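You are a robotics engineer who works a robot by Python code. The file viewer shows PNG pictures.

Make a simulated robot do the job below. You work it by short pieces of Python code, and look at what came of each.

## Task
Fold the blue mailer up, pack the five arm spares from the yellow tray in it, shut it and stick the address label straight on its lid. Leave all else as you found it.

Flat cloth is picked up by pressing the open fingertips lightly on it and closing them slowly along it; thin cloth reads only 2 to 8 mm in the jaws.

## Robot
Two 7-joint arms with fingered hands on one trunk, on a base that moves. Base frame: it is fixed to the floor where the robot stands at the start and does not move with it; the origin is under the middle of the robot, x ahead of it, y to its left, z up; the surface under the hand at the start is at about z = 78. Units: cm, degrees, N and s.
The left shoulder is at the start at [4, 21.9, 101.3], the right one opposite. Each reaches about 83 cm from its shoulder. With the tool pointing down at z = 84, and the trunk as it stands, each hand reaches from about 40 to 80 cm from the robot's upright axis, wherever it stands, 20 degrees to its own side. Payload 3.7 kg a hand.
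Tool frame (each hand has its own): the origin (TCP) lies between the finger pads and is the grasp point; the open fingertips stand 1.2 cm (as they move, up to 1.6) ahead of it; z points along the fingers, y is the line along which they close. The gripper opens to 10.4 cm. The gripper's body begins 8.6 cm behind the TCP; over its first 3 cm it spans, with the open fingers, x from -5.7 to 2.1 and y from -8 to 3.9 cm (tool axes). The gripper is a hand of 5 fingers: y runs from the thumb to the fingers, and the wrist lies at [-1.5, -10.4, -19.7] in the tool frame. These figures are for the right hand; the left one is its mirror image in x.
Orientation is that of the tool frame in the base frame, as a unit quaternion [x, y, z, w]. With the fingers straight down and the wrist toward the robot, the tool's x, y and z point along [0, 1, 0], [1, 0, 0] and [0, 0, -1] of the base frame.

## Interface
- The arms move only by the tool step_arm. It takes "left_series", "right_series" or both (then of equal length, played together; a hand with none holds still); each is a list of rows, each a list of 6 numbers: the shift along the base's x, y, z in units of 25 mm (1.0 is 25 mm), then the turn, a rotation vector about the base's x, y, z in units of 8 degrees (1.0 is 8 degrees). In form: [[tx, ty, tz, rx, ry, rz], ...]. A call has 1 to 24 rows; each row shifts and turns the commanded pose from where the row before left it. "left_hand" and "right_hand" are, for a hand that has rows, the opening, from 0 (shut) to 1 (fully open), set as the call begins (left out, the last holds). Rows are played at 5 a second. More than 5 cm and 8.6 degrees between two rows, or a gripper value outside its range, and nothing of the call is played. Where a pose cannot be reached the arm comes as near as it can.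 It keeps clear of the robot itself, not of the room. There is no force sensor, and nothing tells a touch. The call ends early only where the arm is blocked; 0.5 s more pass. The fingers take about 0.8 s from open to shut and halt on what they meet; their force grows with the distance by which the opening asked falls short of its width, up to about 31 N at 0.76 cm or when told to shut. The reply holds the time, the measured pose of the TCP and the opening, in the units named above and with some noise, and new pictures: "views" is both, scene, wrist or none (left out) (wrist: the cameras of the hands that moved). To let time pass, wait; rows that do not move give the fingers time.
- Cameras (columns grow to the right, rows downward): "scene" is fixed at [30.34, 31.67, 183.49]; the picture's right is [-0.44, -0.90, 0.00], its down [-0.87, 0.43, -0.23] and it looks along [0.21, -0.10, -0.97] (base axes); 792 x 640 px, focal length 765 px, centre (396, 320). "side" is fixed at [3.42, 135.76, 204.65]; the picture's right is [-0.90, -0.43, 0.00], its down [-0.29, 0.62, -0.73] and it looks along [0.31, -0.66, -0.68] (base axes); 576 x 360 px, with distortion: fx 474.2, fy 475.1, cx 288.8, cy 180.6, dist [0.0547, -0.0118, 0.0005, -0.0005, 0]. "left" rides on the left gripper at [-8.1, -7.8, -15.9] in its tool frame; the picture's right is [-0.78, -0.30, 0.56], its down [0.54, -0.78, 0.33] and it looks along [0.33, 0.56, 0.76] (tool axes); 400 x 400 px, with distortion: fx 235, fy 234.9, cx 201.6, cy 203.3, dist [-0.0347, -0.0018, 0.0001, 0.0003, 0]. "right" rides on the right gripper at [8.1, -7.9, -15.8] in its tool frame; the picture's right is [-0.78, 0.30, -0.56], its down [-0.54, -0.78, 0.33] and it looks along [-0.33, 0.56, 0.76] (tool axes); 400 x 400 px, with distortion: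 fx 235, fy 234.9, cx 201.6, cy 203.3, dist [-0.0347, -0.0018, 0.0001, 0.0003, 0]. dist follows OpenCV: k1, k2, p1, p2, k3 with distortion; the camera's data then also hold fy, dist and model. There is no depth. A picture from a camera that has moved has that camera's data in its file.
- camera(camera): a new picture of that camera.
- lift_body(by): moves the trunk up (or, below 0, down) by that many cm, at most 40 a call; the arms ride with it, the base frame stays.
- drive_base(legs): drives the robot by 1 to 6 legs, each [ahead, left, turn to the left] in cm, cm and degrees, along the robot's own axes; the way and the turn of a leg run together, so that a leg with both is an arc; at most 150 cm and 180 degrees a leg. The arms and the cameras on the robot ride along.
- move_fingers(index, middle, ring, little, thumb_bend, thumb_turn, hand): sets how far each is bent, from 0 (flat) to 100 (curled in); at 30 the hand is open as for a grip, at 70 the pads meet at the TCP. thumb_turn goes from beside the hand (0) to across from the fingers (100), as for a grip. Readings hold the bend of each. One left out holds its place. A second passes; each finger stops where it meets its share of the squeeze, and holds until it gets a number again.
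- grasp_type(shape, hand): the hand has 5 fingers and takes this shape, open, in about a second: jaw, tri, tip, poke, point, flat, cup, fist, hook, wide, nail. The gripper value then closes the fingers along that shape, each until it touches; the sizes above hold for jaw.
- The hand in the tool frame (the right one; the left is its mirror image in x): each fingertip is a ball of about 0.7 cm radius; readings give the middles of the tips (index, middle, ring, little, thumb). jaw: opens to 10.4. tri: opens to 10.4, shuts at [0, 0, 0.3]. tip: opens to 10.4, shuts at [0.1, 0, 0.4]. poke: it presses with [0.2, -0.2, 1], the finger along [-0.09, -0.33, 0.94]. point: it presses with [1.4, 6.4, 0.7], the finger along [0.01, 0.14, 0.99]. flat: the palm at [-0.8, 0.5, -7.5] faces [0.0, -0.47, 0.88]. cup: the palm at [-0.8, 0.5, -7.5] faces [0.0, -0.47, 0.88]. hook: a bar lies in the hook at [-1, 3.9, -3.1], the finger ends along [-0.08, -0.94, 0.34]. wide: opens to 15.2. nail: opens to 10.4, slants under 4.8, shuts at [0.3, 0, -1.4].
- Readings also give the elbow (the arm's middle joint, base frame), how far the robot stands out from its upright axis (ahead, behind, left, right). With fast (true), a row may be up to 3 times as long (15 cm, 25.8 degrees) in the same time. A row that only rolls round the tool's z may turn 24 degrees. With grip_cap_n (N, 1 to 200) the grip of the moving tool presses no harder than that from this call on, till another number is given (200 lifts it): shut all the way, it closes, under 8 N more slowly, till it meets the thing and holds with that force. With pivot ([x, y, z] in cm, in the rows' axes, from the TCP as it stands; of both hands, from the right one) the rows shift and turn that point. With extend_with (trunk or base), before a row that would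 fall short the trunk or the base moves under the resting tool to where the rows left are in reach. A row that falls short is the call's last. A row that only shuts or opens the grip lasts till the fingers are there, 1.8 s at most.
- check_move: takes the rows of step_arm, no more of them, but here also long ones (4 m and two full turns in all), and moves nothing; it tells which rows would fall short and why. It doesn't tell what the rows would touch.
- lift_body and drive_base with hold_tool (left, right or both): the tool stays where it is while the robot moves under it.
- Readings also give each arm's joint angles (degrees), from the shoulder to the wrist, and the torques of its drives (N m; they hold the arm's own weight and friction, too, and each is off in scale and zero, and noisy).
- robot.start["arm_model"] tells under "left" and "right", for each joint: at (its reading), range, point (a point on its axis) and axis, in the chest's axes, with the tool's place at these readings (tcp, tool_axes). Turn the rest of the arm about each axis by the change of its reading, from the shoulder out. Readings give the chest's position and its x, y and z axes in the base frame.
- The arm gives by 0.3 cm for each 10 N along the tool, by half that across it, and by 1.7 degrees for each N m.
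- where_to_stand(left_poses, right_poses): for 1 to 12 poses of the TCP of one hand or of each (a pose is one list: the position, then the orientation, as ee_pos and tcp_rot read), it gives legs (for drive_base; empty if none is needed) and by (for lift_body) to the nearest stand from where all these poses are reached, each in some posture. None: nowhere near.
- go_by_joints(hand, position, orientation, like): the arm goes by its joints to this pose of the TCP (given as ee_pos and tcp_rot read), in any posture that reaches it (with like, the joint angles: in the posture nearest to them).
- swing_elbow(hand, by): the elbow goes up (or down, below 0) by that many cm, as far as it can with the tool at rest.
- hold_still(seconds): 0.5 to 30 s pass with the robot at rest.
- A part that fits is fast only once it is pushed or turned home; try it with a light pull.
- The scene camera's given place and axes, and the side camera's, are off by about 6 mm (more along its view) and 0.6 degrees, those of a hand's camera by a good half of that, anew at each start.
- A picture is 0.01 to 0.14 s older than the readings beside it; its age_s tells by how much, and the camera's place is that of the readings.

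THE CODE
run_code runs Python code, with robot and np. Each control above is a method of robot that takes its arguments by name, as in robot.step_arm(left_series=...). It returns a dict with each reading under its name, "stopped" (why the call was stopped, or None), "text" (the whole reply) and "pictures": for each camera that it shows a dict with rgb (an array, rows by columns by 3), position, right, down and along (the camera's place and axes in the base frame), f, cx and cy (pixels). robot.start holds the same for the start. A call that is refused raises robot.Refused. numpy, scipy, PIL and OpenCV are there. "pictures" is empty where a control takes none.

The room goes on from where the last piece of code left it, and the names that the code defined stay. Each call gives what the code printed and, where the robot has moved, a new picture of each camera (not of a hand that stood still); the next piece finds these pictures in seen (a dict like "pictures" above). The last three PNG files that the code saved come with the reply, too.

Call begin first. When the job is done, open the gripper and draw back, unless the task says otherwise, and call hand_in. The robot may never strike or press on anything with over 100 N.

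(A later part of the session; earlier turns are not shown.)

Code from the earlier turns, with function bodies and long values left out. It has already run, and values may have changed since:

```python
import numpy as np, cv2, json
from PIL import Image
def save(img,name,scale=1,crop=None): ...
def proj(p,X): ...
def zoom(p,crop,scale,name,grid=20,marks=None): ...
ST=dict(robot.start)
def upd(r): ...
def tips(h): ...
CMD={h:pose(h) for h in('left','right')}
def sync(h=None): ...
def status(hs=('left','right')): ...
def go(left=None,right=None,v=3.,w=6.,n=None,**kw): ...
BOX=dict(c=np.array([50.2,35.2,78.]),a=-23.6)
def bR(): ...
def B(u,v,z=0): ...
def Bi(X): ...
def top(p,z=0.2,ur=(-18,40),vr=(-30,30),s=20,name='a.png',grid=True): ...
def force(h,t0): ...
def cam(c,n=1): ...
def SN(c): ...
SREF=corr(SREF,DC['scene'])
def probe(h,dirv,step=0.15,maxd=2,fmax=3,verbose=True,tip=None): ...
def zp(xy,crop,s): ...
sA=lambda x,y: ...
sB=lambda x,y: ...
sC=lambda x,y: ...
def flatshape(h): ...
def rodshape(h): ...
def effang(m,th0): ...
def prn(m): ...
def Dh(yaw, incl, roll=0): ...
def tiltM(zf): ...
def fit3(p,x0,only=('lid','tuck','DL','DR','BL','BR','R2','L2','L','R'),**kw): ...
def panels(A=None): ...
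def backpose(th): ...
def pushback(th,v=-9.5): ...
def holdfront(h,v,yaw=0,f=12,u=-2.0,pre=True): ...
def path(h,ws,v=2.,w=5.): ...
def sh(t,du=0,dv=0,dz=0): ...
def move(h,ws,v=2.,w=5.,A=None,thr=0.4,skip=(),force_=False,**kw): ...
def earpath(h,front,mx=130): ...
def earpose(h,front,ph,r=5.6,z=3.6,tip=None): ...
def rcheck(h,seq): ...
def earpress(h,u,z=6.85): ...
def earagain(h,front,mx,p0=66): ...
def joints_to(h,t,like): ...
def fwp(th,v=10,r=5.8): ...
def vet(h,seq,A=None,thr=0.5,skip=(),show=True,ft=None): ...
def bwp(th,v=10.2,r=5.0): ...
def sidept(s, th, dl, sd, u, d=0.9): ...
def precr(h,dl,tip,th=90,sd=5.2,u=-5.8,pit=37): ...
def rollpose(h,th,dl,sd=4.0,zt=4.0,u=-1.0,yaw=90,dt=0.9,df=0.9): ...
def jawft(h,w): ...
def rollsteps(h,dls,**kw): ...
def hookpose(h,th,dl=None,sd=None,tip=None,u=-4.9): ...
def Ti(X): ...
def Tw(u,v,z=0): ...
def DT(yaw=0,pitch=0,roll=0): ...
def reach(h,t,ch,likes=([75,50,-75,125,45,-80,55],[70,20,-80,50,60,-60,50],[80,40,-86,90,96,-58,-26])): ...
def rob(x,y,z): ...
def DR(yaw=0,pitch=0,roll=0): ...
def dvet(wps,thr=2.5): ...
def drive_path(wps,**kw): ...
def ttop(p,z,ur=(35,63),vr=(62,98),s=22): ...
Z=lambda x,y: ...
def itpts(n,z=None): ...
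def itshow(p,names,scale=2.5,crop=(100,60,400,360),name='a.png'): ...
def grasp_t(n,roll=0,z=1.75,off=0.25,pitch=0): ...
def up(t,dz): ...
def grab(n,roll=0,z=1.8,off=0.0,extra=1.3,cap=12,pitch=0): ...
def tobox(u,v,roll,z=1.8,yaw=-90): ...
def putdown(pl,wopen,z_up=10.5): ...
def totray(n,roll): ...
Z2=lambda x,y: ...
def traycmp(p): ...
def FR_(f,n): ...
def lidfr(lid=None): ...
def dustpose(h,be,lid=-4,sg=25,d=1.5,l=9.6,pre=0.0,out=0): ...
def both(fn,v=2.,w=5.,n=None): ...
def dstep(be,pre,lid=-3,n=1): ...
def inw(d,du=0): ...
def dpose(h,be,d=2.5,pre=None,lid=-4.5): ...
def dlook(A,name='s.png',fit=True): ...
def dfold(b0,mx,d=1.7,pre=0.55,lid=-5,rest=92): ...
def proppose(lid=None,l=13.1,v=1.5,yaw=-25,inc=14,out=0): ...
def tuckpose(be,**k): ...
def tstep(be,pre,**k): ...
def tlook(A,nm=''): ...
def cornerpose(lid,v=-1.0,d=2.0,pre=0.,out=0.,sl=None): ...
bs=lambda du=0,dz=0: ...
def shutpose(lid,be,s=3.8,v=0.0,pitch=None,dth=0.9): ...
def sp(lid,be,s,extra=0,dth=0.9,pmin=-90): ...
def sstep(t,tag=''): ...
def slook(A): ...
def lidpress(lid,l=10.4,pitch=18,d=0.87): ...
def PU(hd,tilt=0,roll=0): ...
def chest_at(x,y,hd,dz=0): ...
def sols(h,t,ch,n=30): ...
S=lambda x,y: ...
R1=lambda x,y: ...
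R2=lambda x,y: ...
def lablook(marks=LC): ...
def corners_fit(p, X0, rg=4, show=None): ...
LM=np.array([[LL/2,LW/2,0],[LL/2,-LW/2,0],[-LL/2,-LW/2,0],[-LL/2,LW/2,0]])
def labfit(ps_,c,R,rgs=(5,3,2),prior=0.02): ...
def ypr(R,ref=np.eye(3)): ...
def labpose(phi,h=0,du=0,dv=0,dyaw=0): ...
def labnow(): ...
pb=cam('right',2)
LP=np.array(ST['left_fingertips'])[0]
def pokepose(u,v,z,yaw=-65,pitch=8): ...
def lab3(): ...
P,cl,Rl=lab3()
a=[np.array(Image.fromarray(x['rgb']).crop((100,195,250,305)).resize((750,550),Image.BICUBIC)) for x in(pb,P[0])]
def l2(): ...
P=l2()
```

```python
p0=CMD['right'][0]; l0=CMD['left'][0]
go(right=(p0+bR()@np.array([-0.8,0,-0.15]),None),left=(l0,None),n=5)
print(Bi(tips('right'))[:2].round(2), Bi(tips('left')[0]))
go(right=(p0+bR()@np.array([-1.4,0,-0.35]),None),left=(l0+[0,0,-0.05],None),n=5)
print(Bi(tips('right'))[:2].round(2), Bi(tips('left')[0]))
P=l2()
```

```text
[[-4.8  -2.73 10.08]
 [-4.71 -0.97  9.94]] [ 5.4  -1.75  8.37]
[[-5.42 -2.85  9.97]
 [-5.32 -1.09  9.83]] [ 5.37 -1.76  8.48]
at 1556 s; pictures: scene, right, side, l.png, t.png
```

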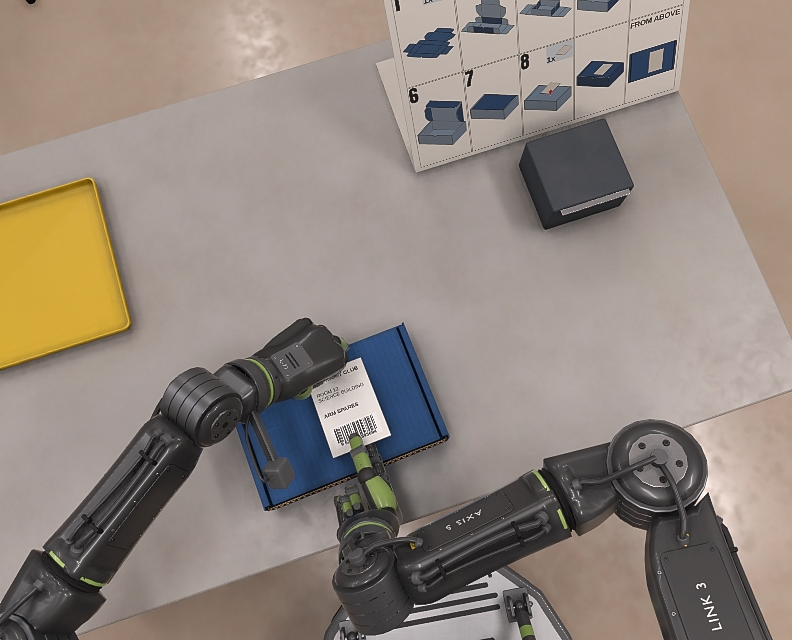

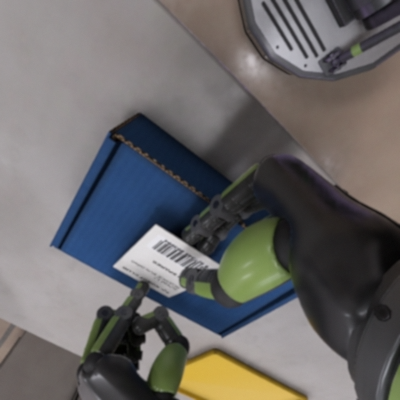

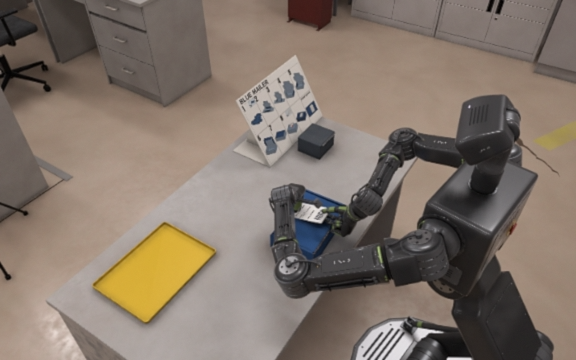

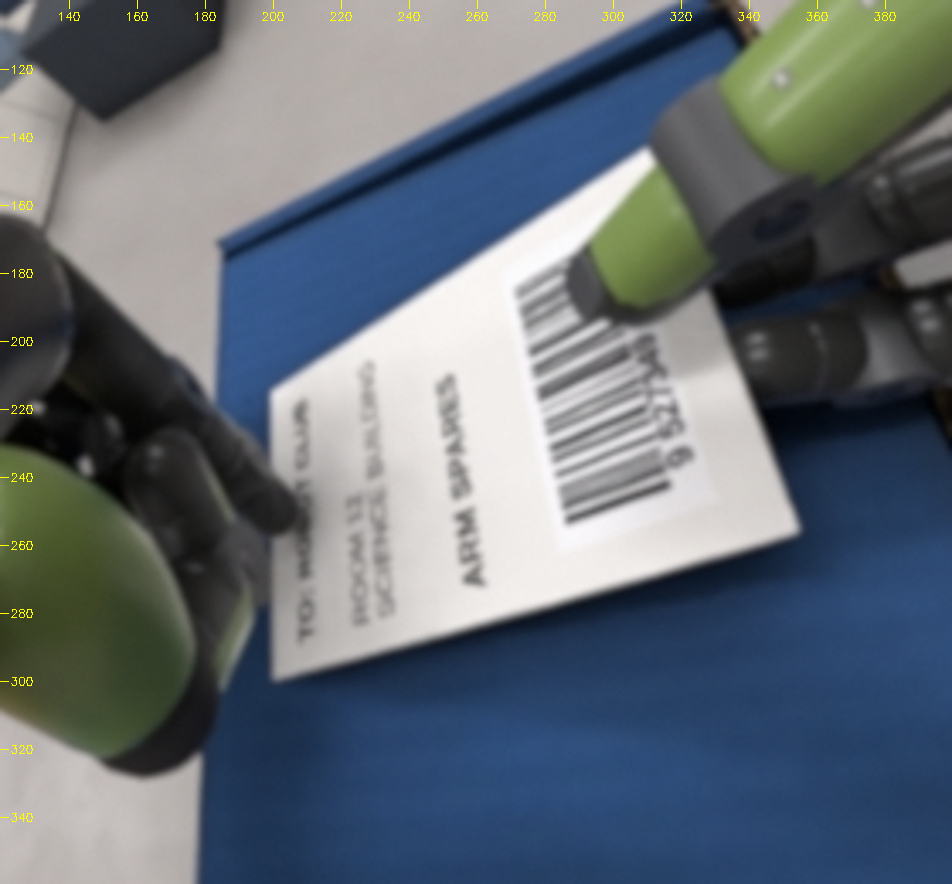

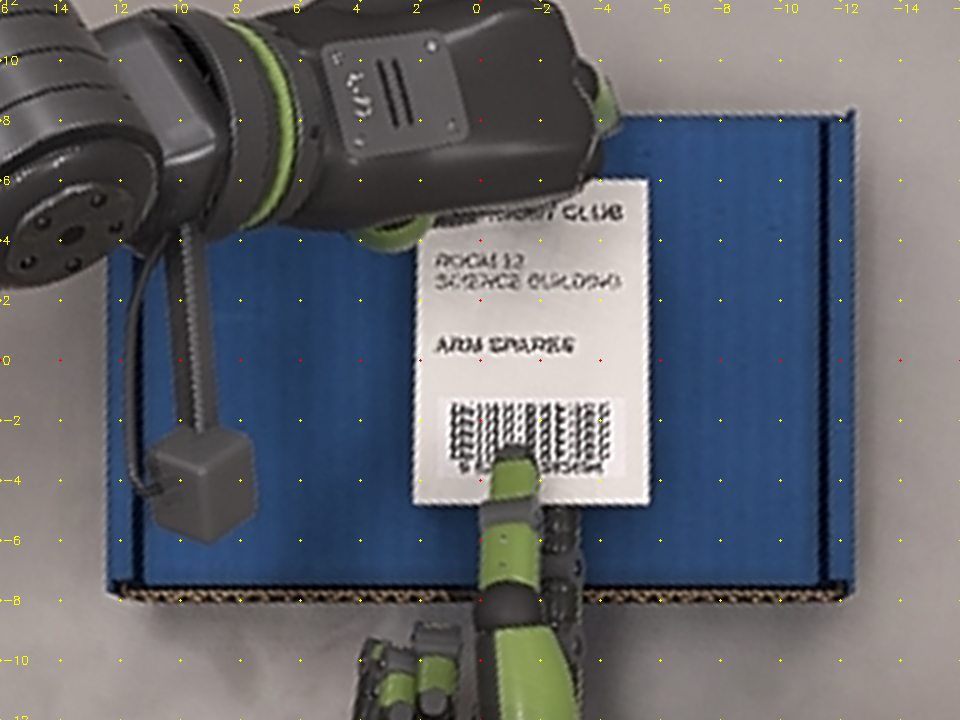

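```python
go(right=(p0+bR()@np.array([-2.2,0,-0.5]),None),left=(l0+[0,0,-0.15],None),n=6)
go(right=(p0+bR()@np.array([-3.4,0,-0.5]),None),left=(l0+[0,0,-0.25],None),n=6)
print(Bi(tips('right'))[:2].round(2), Bi(tips('left')[0]))
P=l2(); cl,Rl=labfit(P,B(0.35,-1.8,7.45),bR()); print(Bi(cl),ypr(Rl,bR()))
```

```text
[[-7.54 -2.71  9.87]
 [-7.45 -0.95  9.73]] [ 5.09 -1.38  8.37]
n [7, 55, 58] med 0.16 bias [ 0.36 -0.2   0.09]
[ 0.3  -1.74  7.24] [-0.07 -1.66 -0.95]
at 1559 s; pictures: scene, right, left, side, l.png, t.png
```

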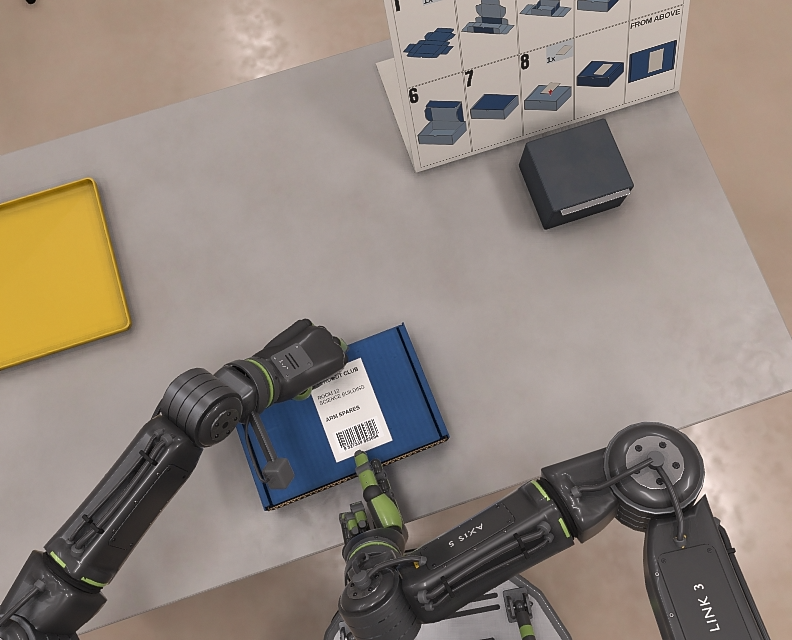

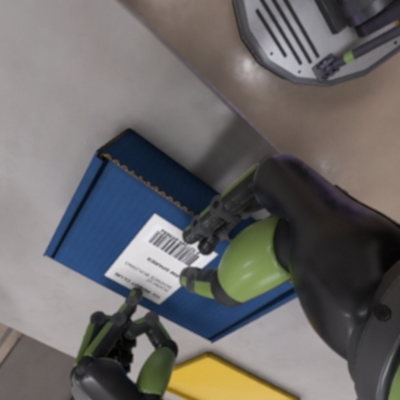

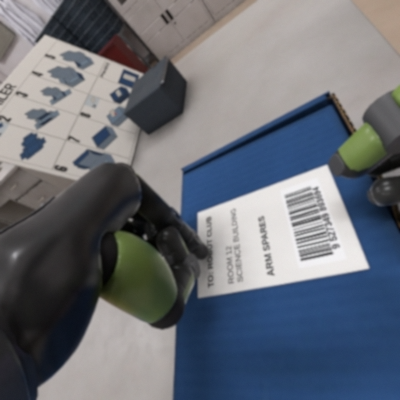

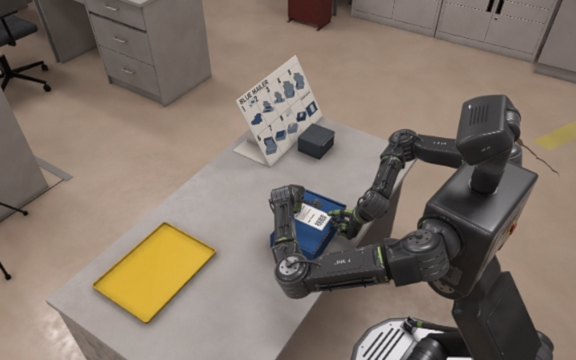

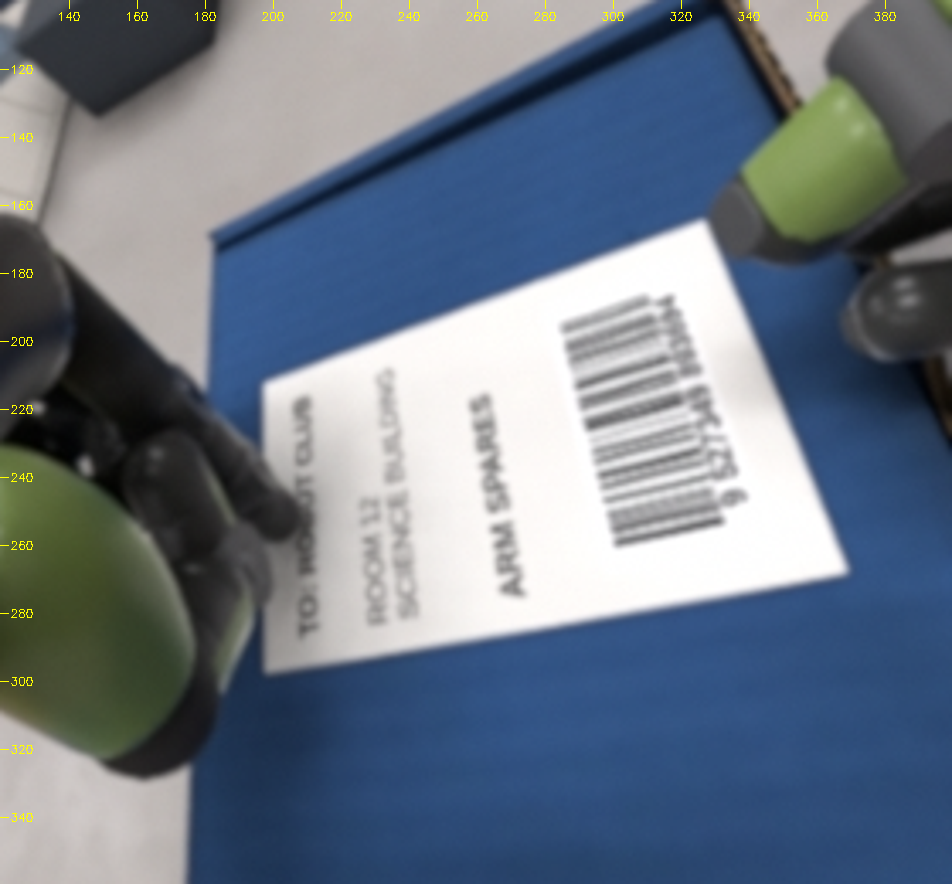

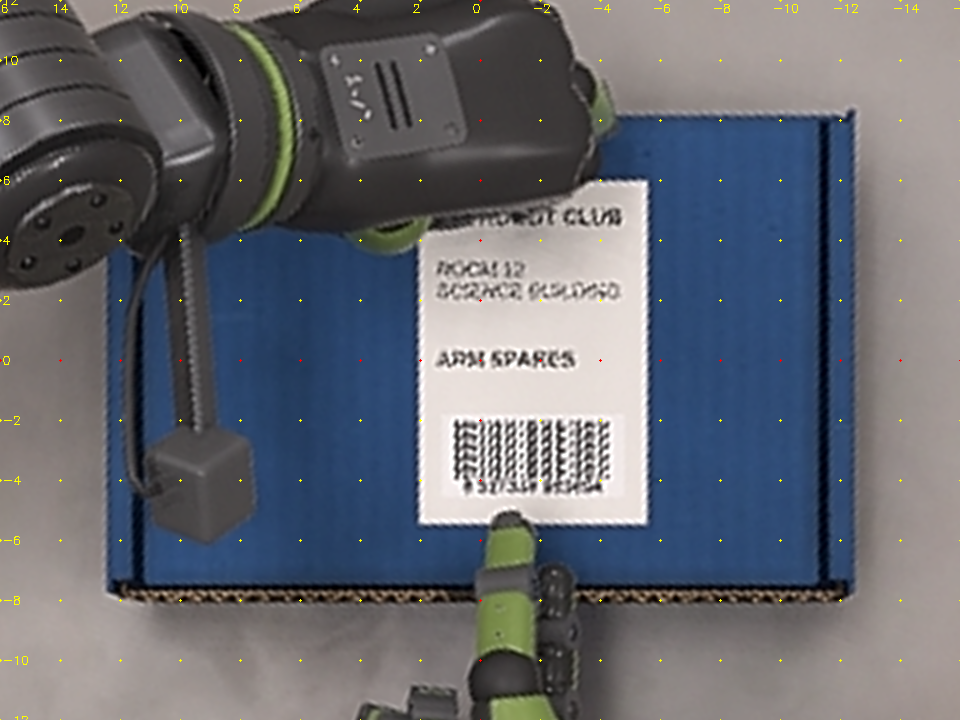

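```python
tp=np.array(ST['left_joint torques'])
go(left=(CMD['left'][0]+[0,0,1.5],None),v=0.4)
print('pressing force was',-(force('left',tp)@bR()).round(1))
go(right=(CMD['right'][0]+bR()@np.array([-1,0,4]),None),v=1.5)
move('right',[(B(-4,-26,22),PU(BOX['a'],15))],2.5,5,rh=1.0,grip_cap_n=200)
def press(u,v,F=6,hold=1.0):
    go(left=pokepose(u,v,9.6,-70,14),v=1.5); go(left=pokepose(u,v,8.6,-70,14),v=0.5)
    probe('left',[0,0,-1],0.14,1.12,F,tip=0)
    upd(robot.hold_still(seconds=hold)); print('->',Bi(tips('left')[0]).round(2),'cmd z %.2f'%Bi(CMD['left'][0]+CMD['left'][1]@LP)[2])
    go(left=pokepose(u,v,9.6,-70,14),v=0.6)
press(0.3,-1.75,7,1.5)
P=[cam('scene',2),cam('left',2)]; top(P[0],7.5,(-12,12),(-16,16),30,'t.png')
```

```text
pressing force was [-2.8  2.3  6.8]
vet right ik 0.00  {} other (9.3, 'thumb3', 'thumb1') printer 22.8
0.14 [ 0.22 -1.59  8.69] F [-1.73  2.4   2.27] lag 0.30 [71.0, 93.0, 95.0, 96.0, 100.0, 100.0]
0.28 [ 0.02 -1.49  8.36] F [-1.69  2.26  2.07] lag 0.11 [71.0, 93.0, 95.0, 96.0, 100.0, 100.0]
0.42 [ 0.17 -1.61  8.3 ] F [-0.05 -0.74  0.47] lag 0.19 [71.0, 93.0, 95.0, 96.0, 100.0, 100.0]
0.56 [ 0.1  -1.45  7.92] F [-1.07  1.56  2.12] lag -0.05 [71.0, 93.0, 95.0, 96.0, 100.0, 100.0]
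0.70 [ 0.11 -1.45  7.91] F [-1.6   2.08  3.08] lag 0.08 [71.0, 93.0, 95.0, 96.0, 100.0, 100.0]
0.84 [ 0.07 -1.5   7.91] F [-1.67  1.07  5.18] lag 0.22 [71.0, 93.0, 95.0, 96.0, 100.0, 100.0]
0.98 [ 0.21 -1.65  8.08] F [ 0.01 -2.15  5.65] lag 0.53 [71.0, 93.0, 95.0, 96.0, 100.0, 100.0]
1.12 [ 0.28 -1.59  8.09] F [-0.7   1.17  9.  ] lag 0.64 [71.0, 93.0, 95.0, 96.0, 100.0, 100.0]
-> [ 0.23 -1.49  7.93] cmd z 7.48
at 1574 s; pictures: scene, right, left, side, t.png
```

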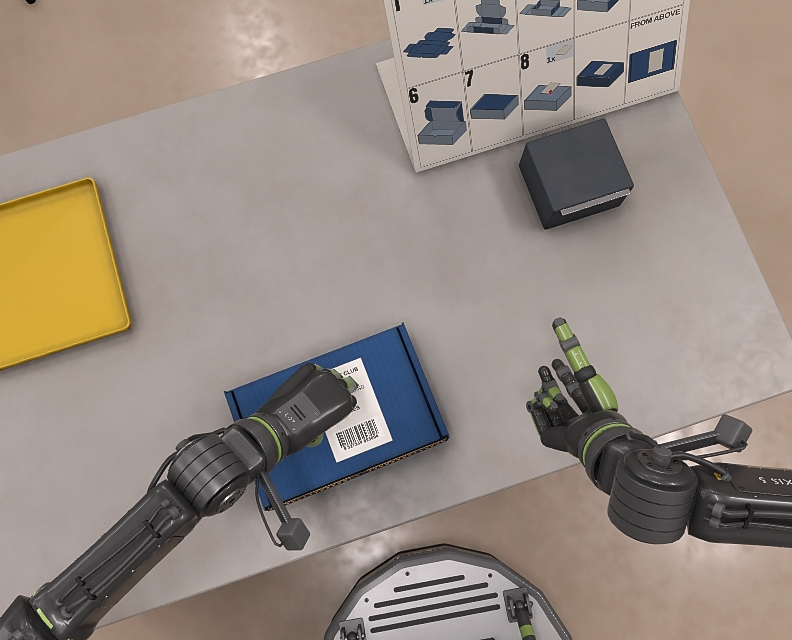

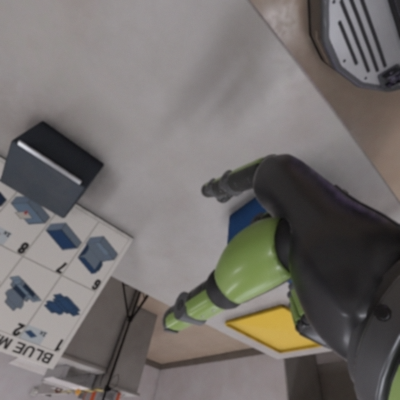

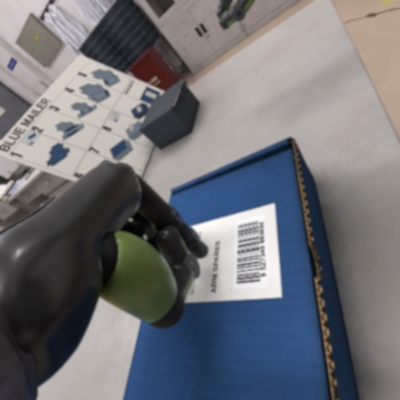

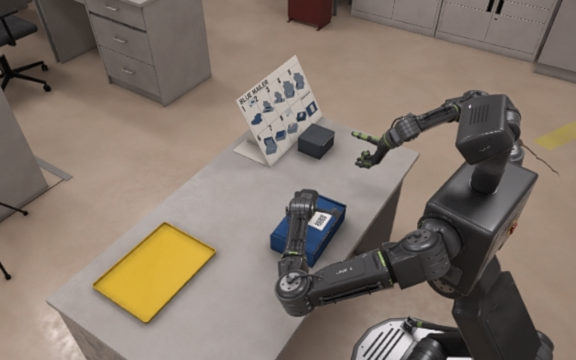

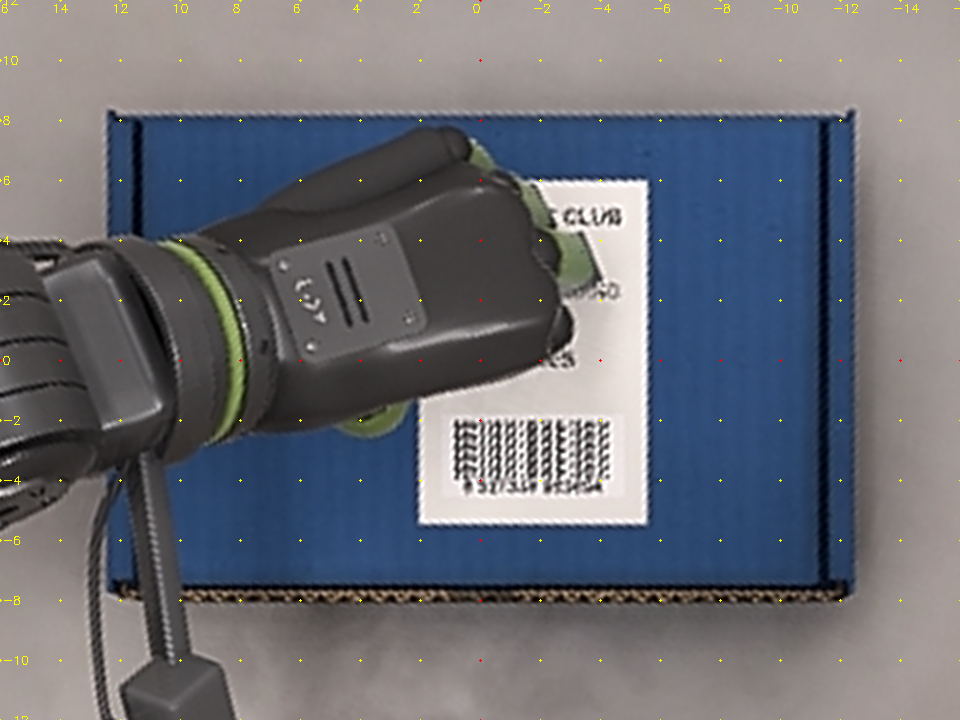

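```python
def press(u,v,F=6,hold=0.8):
    go(left=pokepose(u,v,9.6,-70,14),v=1.5); go(left=pokepose(u,v,8.45,-70,14),v=0.5)
    t0=np.array(ST['left_joint torques'])
    probe('left',[0,0,-1],0.16,0.96,F,verbose=False)
    upd(robot.hold_still(seconds=hold)); print((u,v),'->',Bi(tips('left')[0]).round(2),'cmd z %.2f'%Bi(CMD['left'][0]+CMD['left'][1]@LP)[2],'F',(force('left',t0)@bR()).round(1))
    go(left=pokepose(u,v,9.6,-70,14),v=0.6)
for u,v in ((-3.9,-1.9),(-4.0,0.5),(-4.0,-4.4),(0.3,-4.4),(4.7,-4.4),(4.7,0.5),(0.3,0.5)): press(u,v)
go(left=pokepose(0.3,4,13,-70,14),v=1.5)
P=[cam('scene',2),cam('left',3)]; zoom(P[1],(120,60,400,340),3.4,'l.png',20)
```

```text
(-3.9, -1.9) -> [-4.08 -1.79  8.04] cmd z 7.49 F [ 0.  -2.5  4.2]
(-4.0, 0.5) -> [-4.12  0.71  7.86] cmd z 7.49 F [-0.4 -1.2  4.2]
(-4.0, -4.4) -> [-4.09 -4.12  7.95] cmd z 7.49 F [-2.2  2.3  6.3]
(0.3, -4.4) -> [ 0.17 -4.08  8.07] cmd z 7.65 F [-0.3 -0.7  4.6]
(4.7, -4.4) -> [ 4.61 -4.15  8.12] cmd z 7.65 F [ 0.6 -0.4  4.8]
(4.7, 0.5) -> [4.66 0.62 8.2 ] cmd z 7.49 F [ 1.4 -2.9  7.5]
(0.3, 0.5) -> [0.1  1.06 8.03] cmd z 7.49 F [-1.   0.8  6.7]
at 1626 s; pictures: scene, left, side, l.png
```

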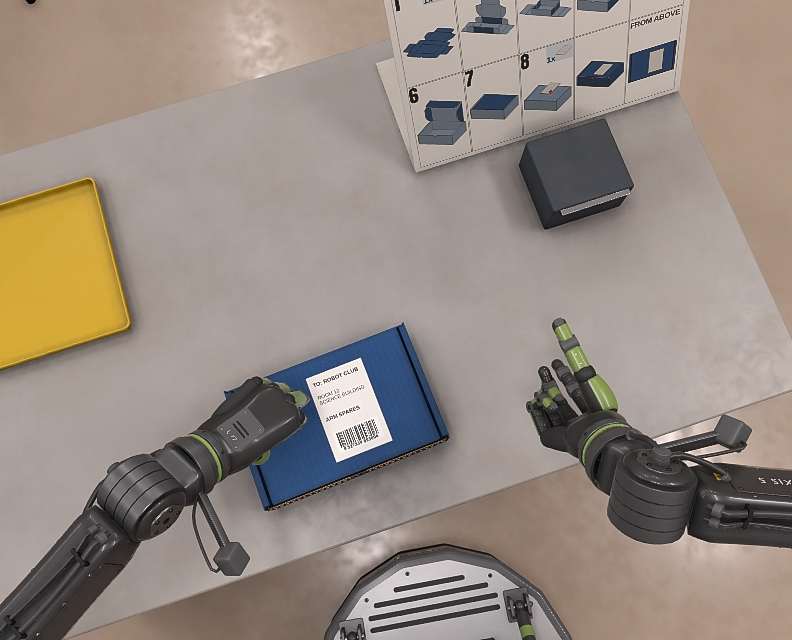

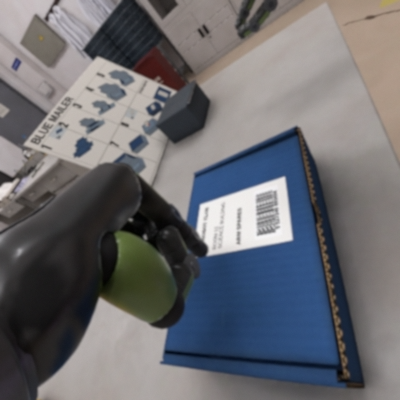

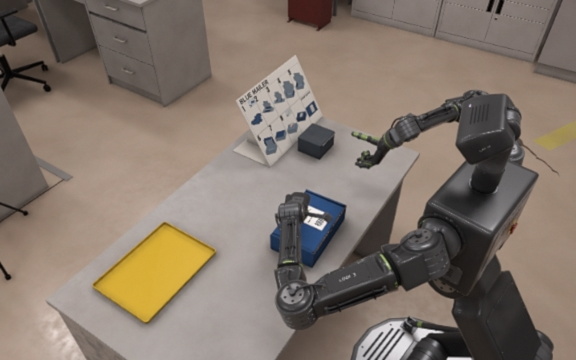

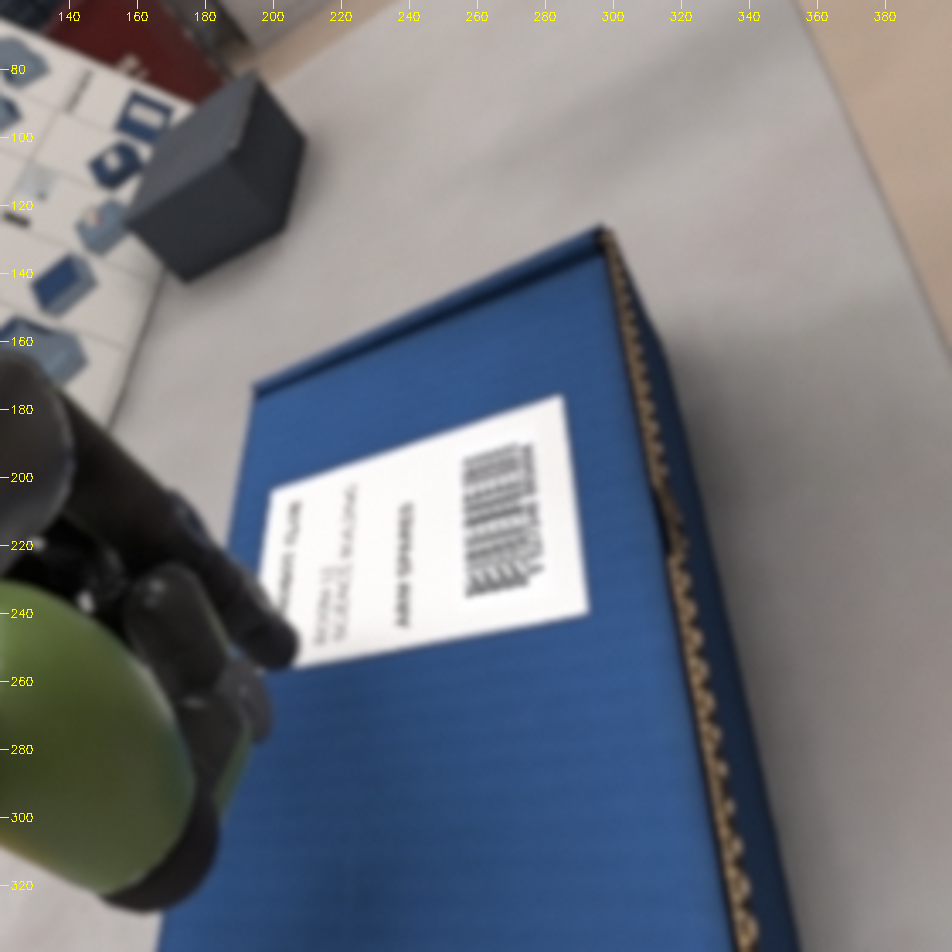

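```python
q0=cam('scene',3)
zc=lambda u:8.05+0.026*u-0.33
def rub(v,u0,u1):
    go(left=pokepose(u0,v,9.6,-70,14),v=1.5); go(left=pokepose(u0,v,8.5,-70,14),v=0.5); go(left=pokepose(u0,v,zc(u0),-70,14),v=0.25)
    go(left=pokepose(u1,v,zc(u1),-70,14),v=0.6); t0=np.array(ST['left_joint torques']); z=Bi(tips('left')[0])
    go(left=pokepose(u1,v,9.6,-70,14),v=0.6); print(v,z.round(2),(-force('left',t0)@bR()).round(1))
rub(-0.9,5.0,-4.2)
go(left=pokepose(-2,5,13,-70,14),v=1.5)
q1=cam('scene',3)
save(np.hstack([top(x,7.4,(-10,10),(-14,6),30,None) for x in(q0,q1)]),'t.png')
for x in(q0,q1):
    c,R=labfit([x],B(0.3,-1.75,7.35),bR(),prior=0.5); print(Bi(c).round(2),ypr(R,bR()))
```

```text
-0.9 [-4.73  0.39  7.94] [1.3 0.2 2.6]
n [88] med 0.19 bias [-0.19]
[ 0.29 -1.75  7.26] [-0.02 -1.22 -0.04]
n [88] med 0.19 bias [-0.19]
[ 0.29 -1.75  7.29] [-0.02 -1.25 -0.03]
at 1636 s; pictures: scene, left, side, t.png
```

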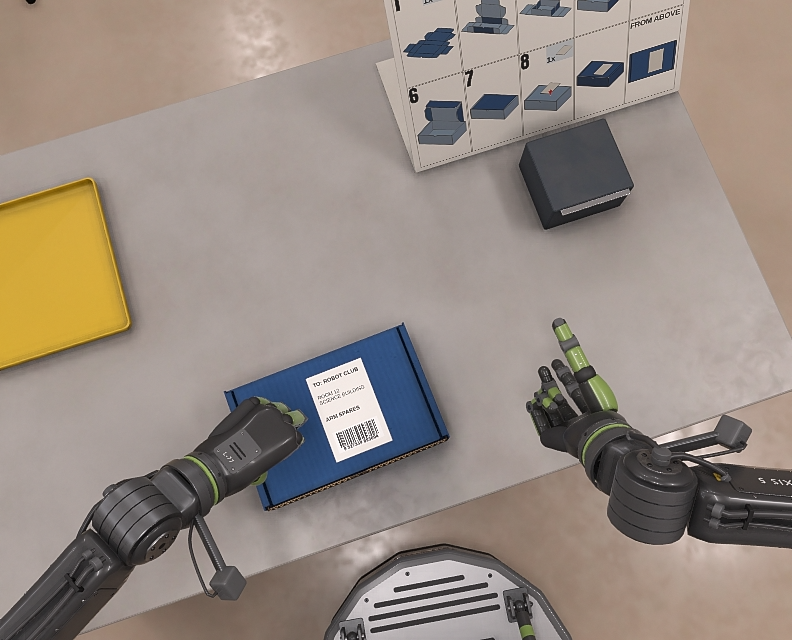

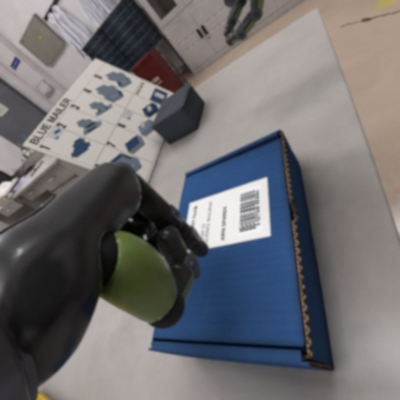

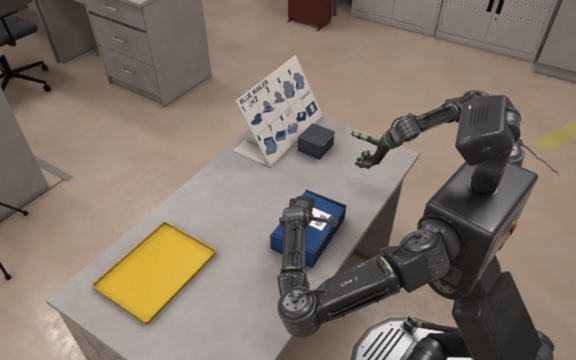

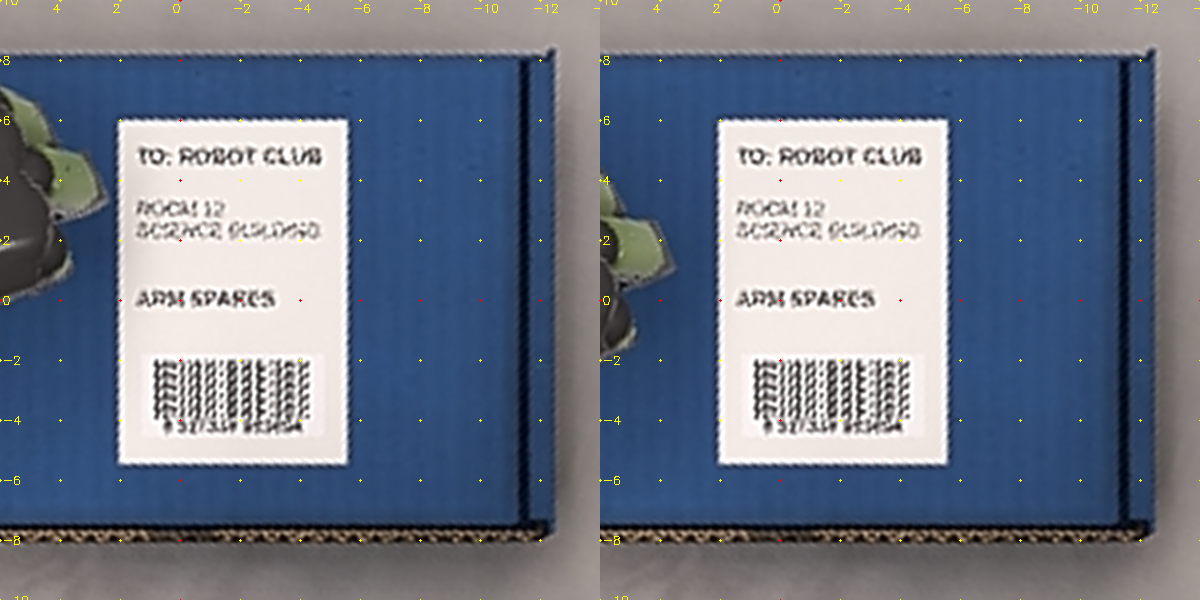

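```python
rub(-3.0,5.0,-4.0); rub(-4.8,5.0,-4.0)
go(left=pokepose(-2,0,14,-70,14),v=1.5)
move('left',[pokepose(-4,20,22,-40,10)],3,6)
upd(robot.grasp_type(shape='jaw',hand='left')); upd(robot.grasp_type(shape='jaw',hand='right'))
go(left=(None,None),right=(None,None),n=2,lh=1.0,rh=1.0)
q2=cam('scene',4); c,R=labfit([q2],B(0.3,-1.75,7.35),bR(),prior=0.5); print(Bi(c).round(2),ypr(R,bR()))
top(q2,7.4,(-12,12),(-16,16),30,'t.png')
r0=SREF['rgb'] if isinstance(SREF,dict) else SREF
save(np.hstack([r0,q2['rgb']]),'cmp.png')
save(np.array(Image.fromarray((r0.astype(float)*.5+q2['rgb']*.5).astype(np.uint8)).resize((1188,960),Image.BICUBIC)),'mix.png')
```

```text
-3.0 [-4.4  -2.64  7.94] [-0.5  1.2  0.3]
-4.8 [-4.18 -4.58  7.94] [0.9 0.4 0.8]
vet left ik 0.00  {} other (23.2, 'middle1', 'little1') printer 41.6
n [88] med 0.19 bias [-0.17]
[ 0.3  -1.75  7.23] [-0.02 -1.2  -0.03]
at 1661 s; pictures: scene, left, side, t.png, cmp.png, mix.png
```

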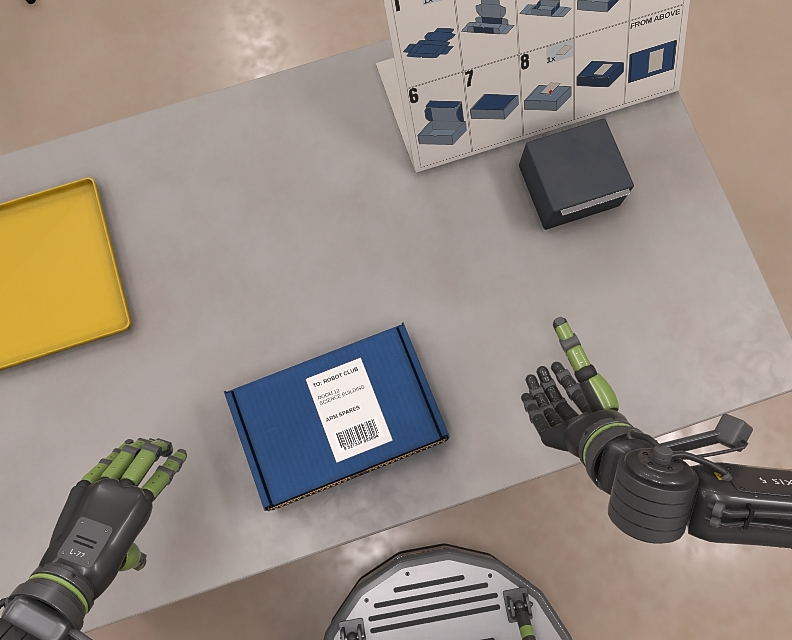

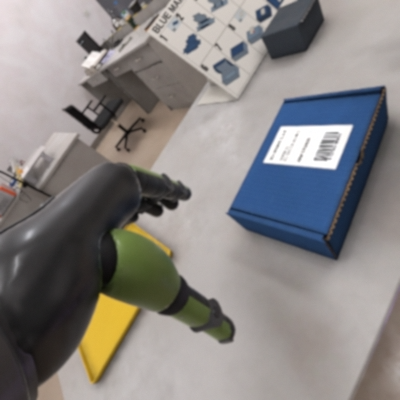

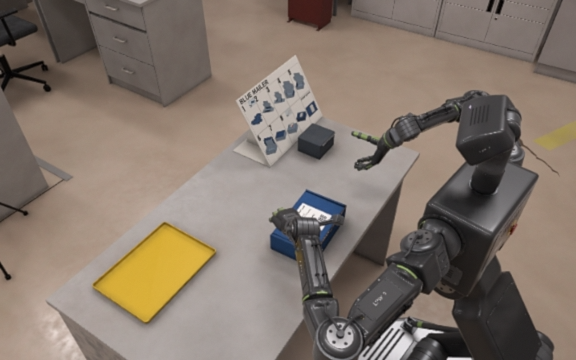

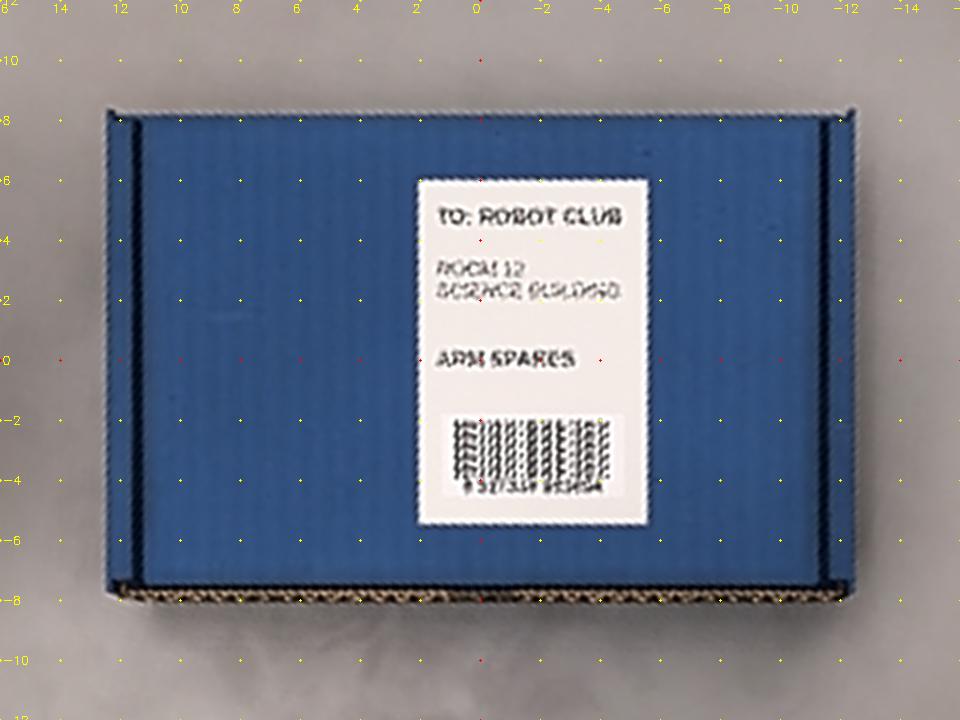

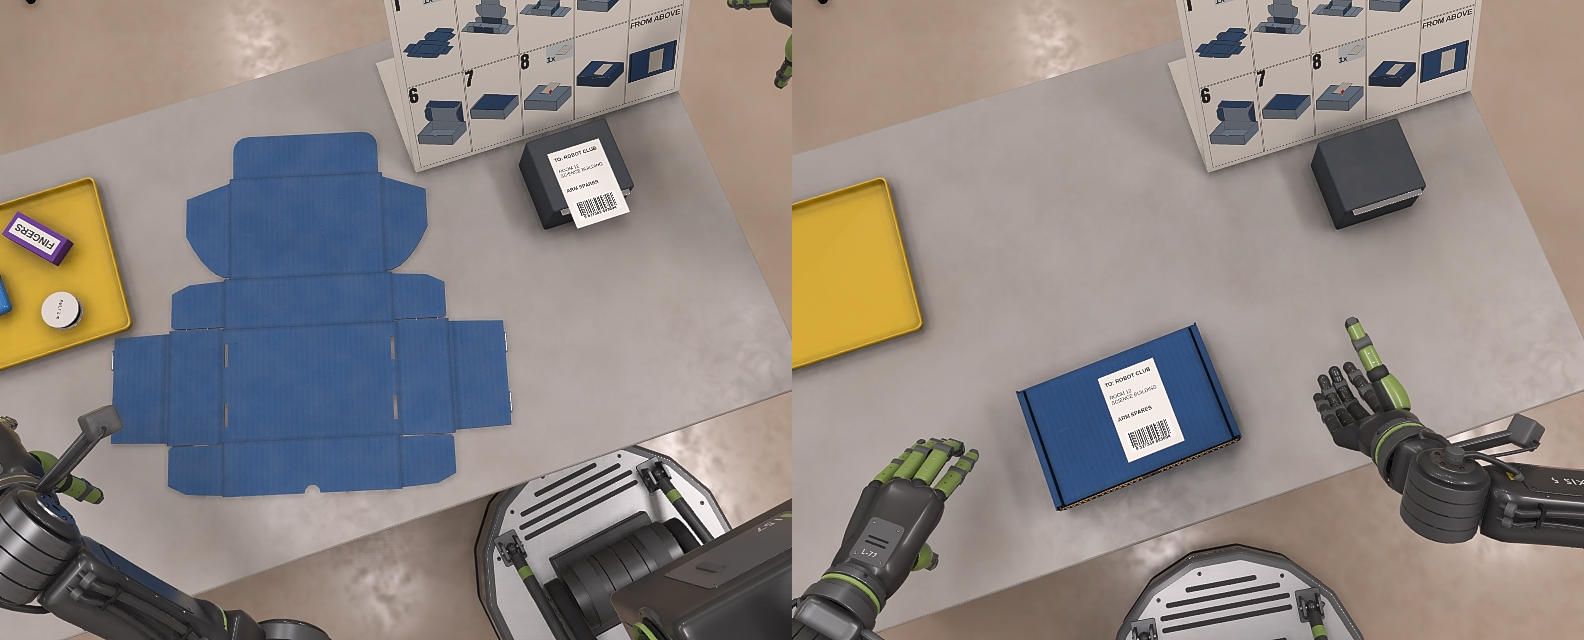

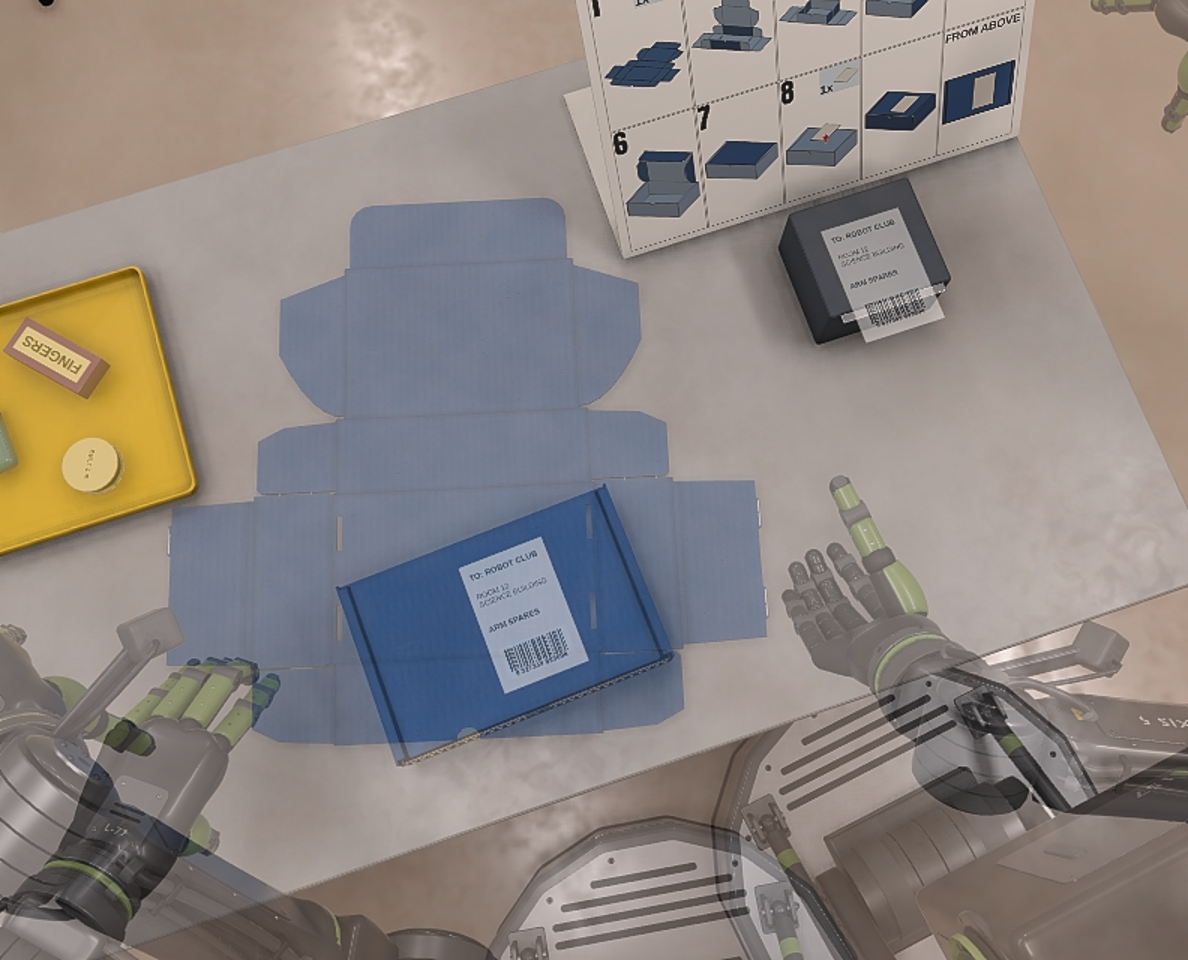

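```python
r=upd(robot.drive_base(legs=[[-18,0,0]])); sync(); print(r['stopped'],ST['robot x, y, heading'])
upd(robot.hold_still(seconds=10))
q3=cam('scene',3); pl=cam('left',3); c,R=labfit([q3],B(0.3,-1.75,7.35),bR(),prior=0.5); print(Bi(c).round(2),ypr(R,bR()))
status()
sd=cam('side',3); save(np.array(Image.fromarray(sd['rgb']).crop((220,150,400,300)).resize((1080,900),Image.BICUBIC)),'sd.png')
uv=proj(pl,B(0,0,4)).reshape(-1).astype(int); x0=int(np.clip(uv[0]-90,0,220)); y0=int(np.clip(uv[1]-90,0,220)); zoom(pl,(x0,y0,x0+180,y0+180),5,'l.png',0)
```

```text
None [-22.09, 44.25, -15.3]
n [88] med 0.18 bias [-0.18]
[ 0.3  -1.75  7.25] [-0.04 -1.22 -0.05]
left p [ 23.95  60.02 100.63] err [-0.01  0.04  0.01] 0.3deg w 9.97 q [ 64  91 -61 132  80 -46  17]
right p [ 20.38  13.85 100.04] err [-0.1  -0.07 -0.22] 0.2deg w 10.17 q [  82   56  -84  131   52  -76 -113]
at 1673 s; pictures: scene, right, left, side, sd.png, l.png
```

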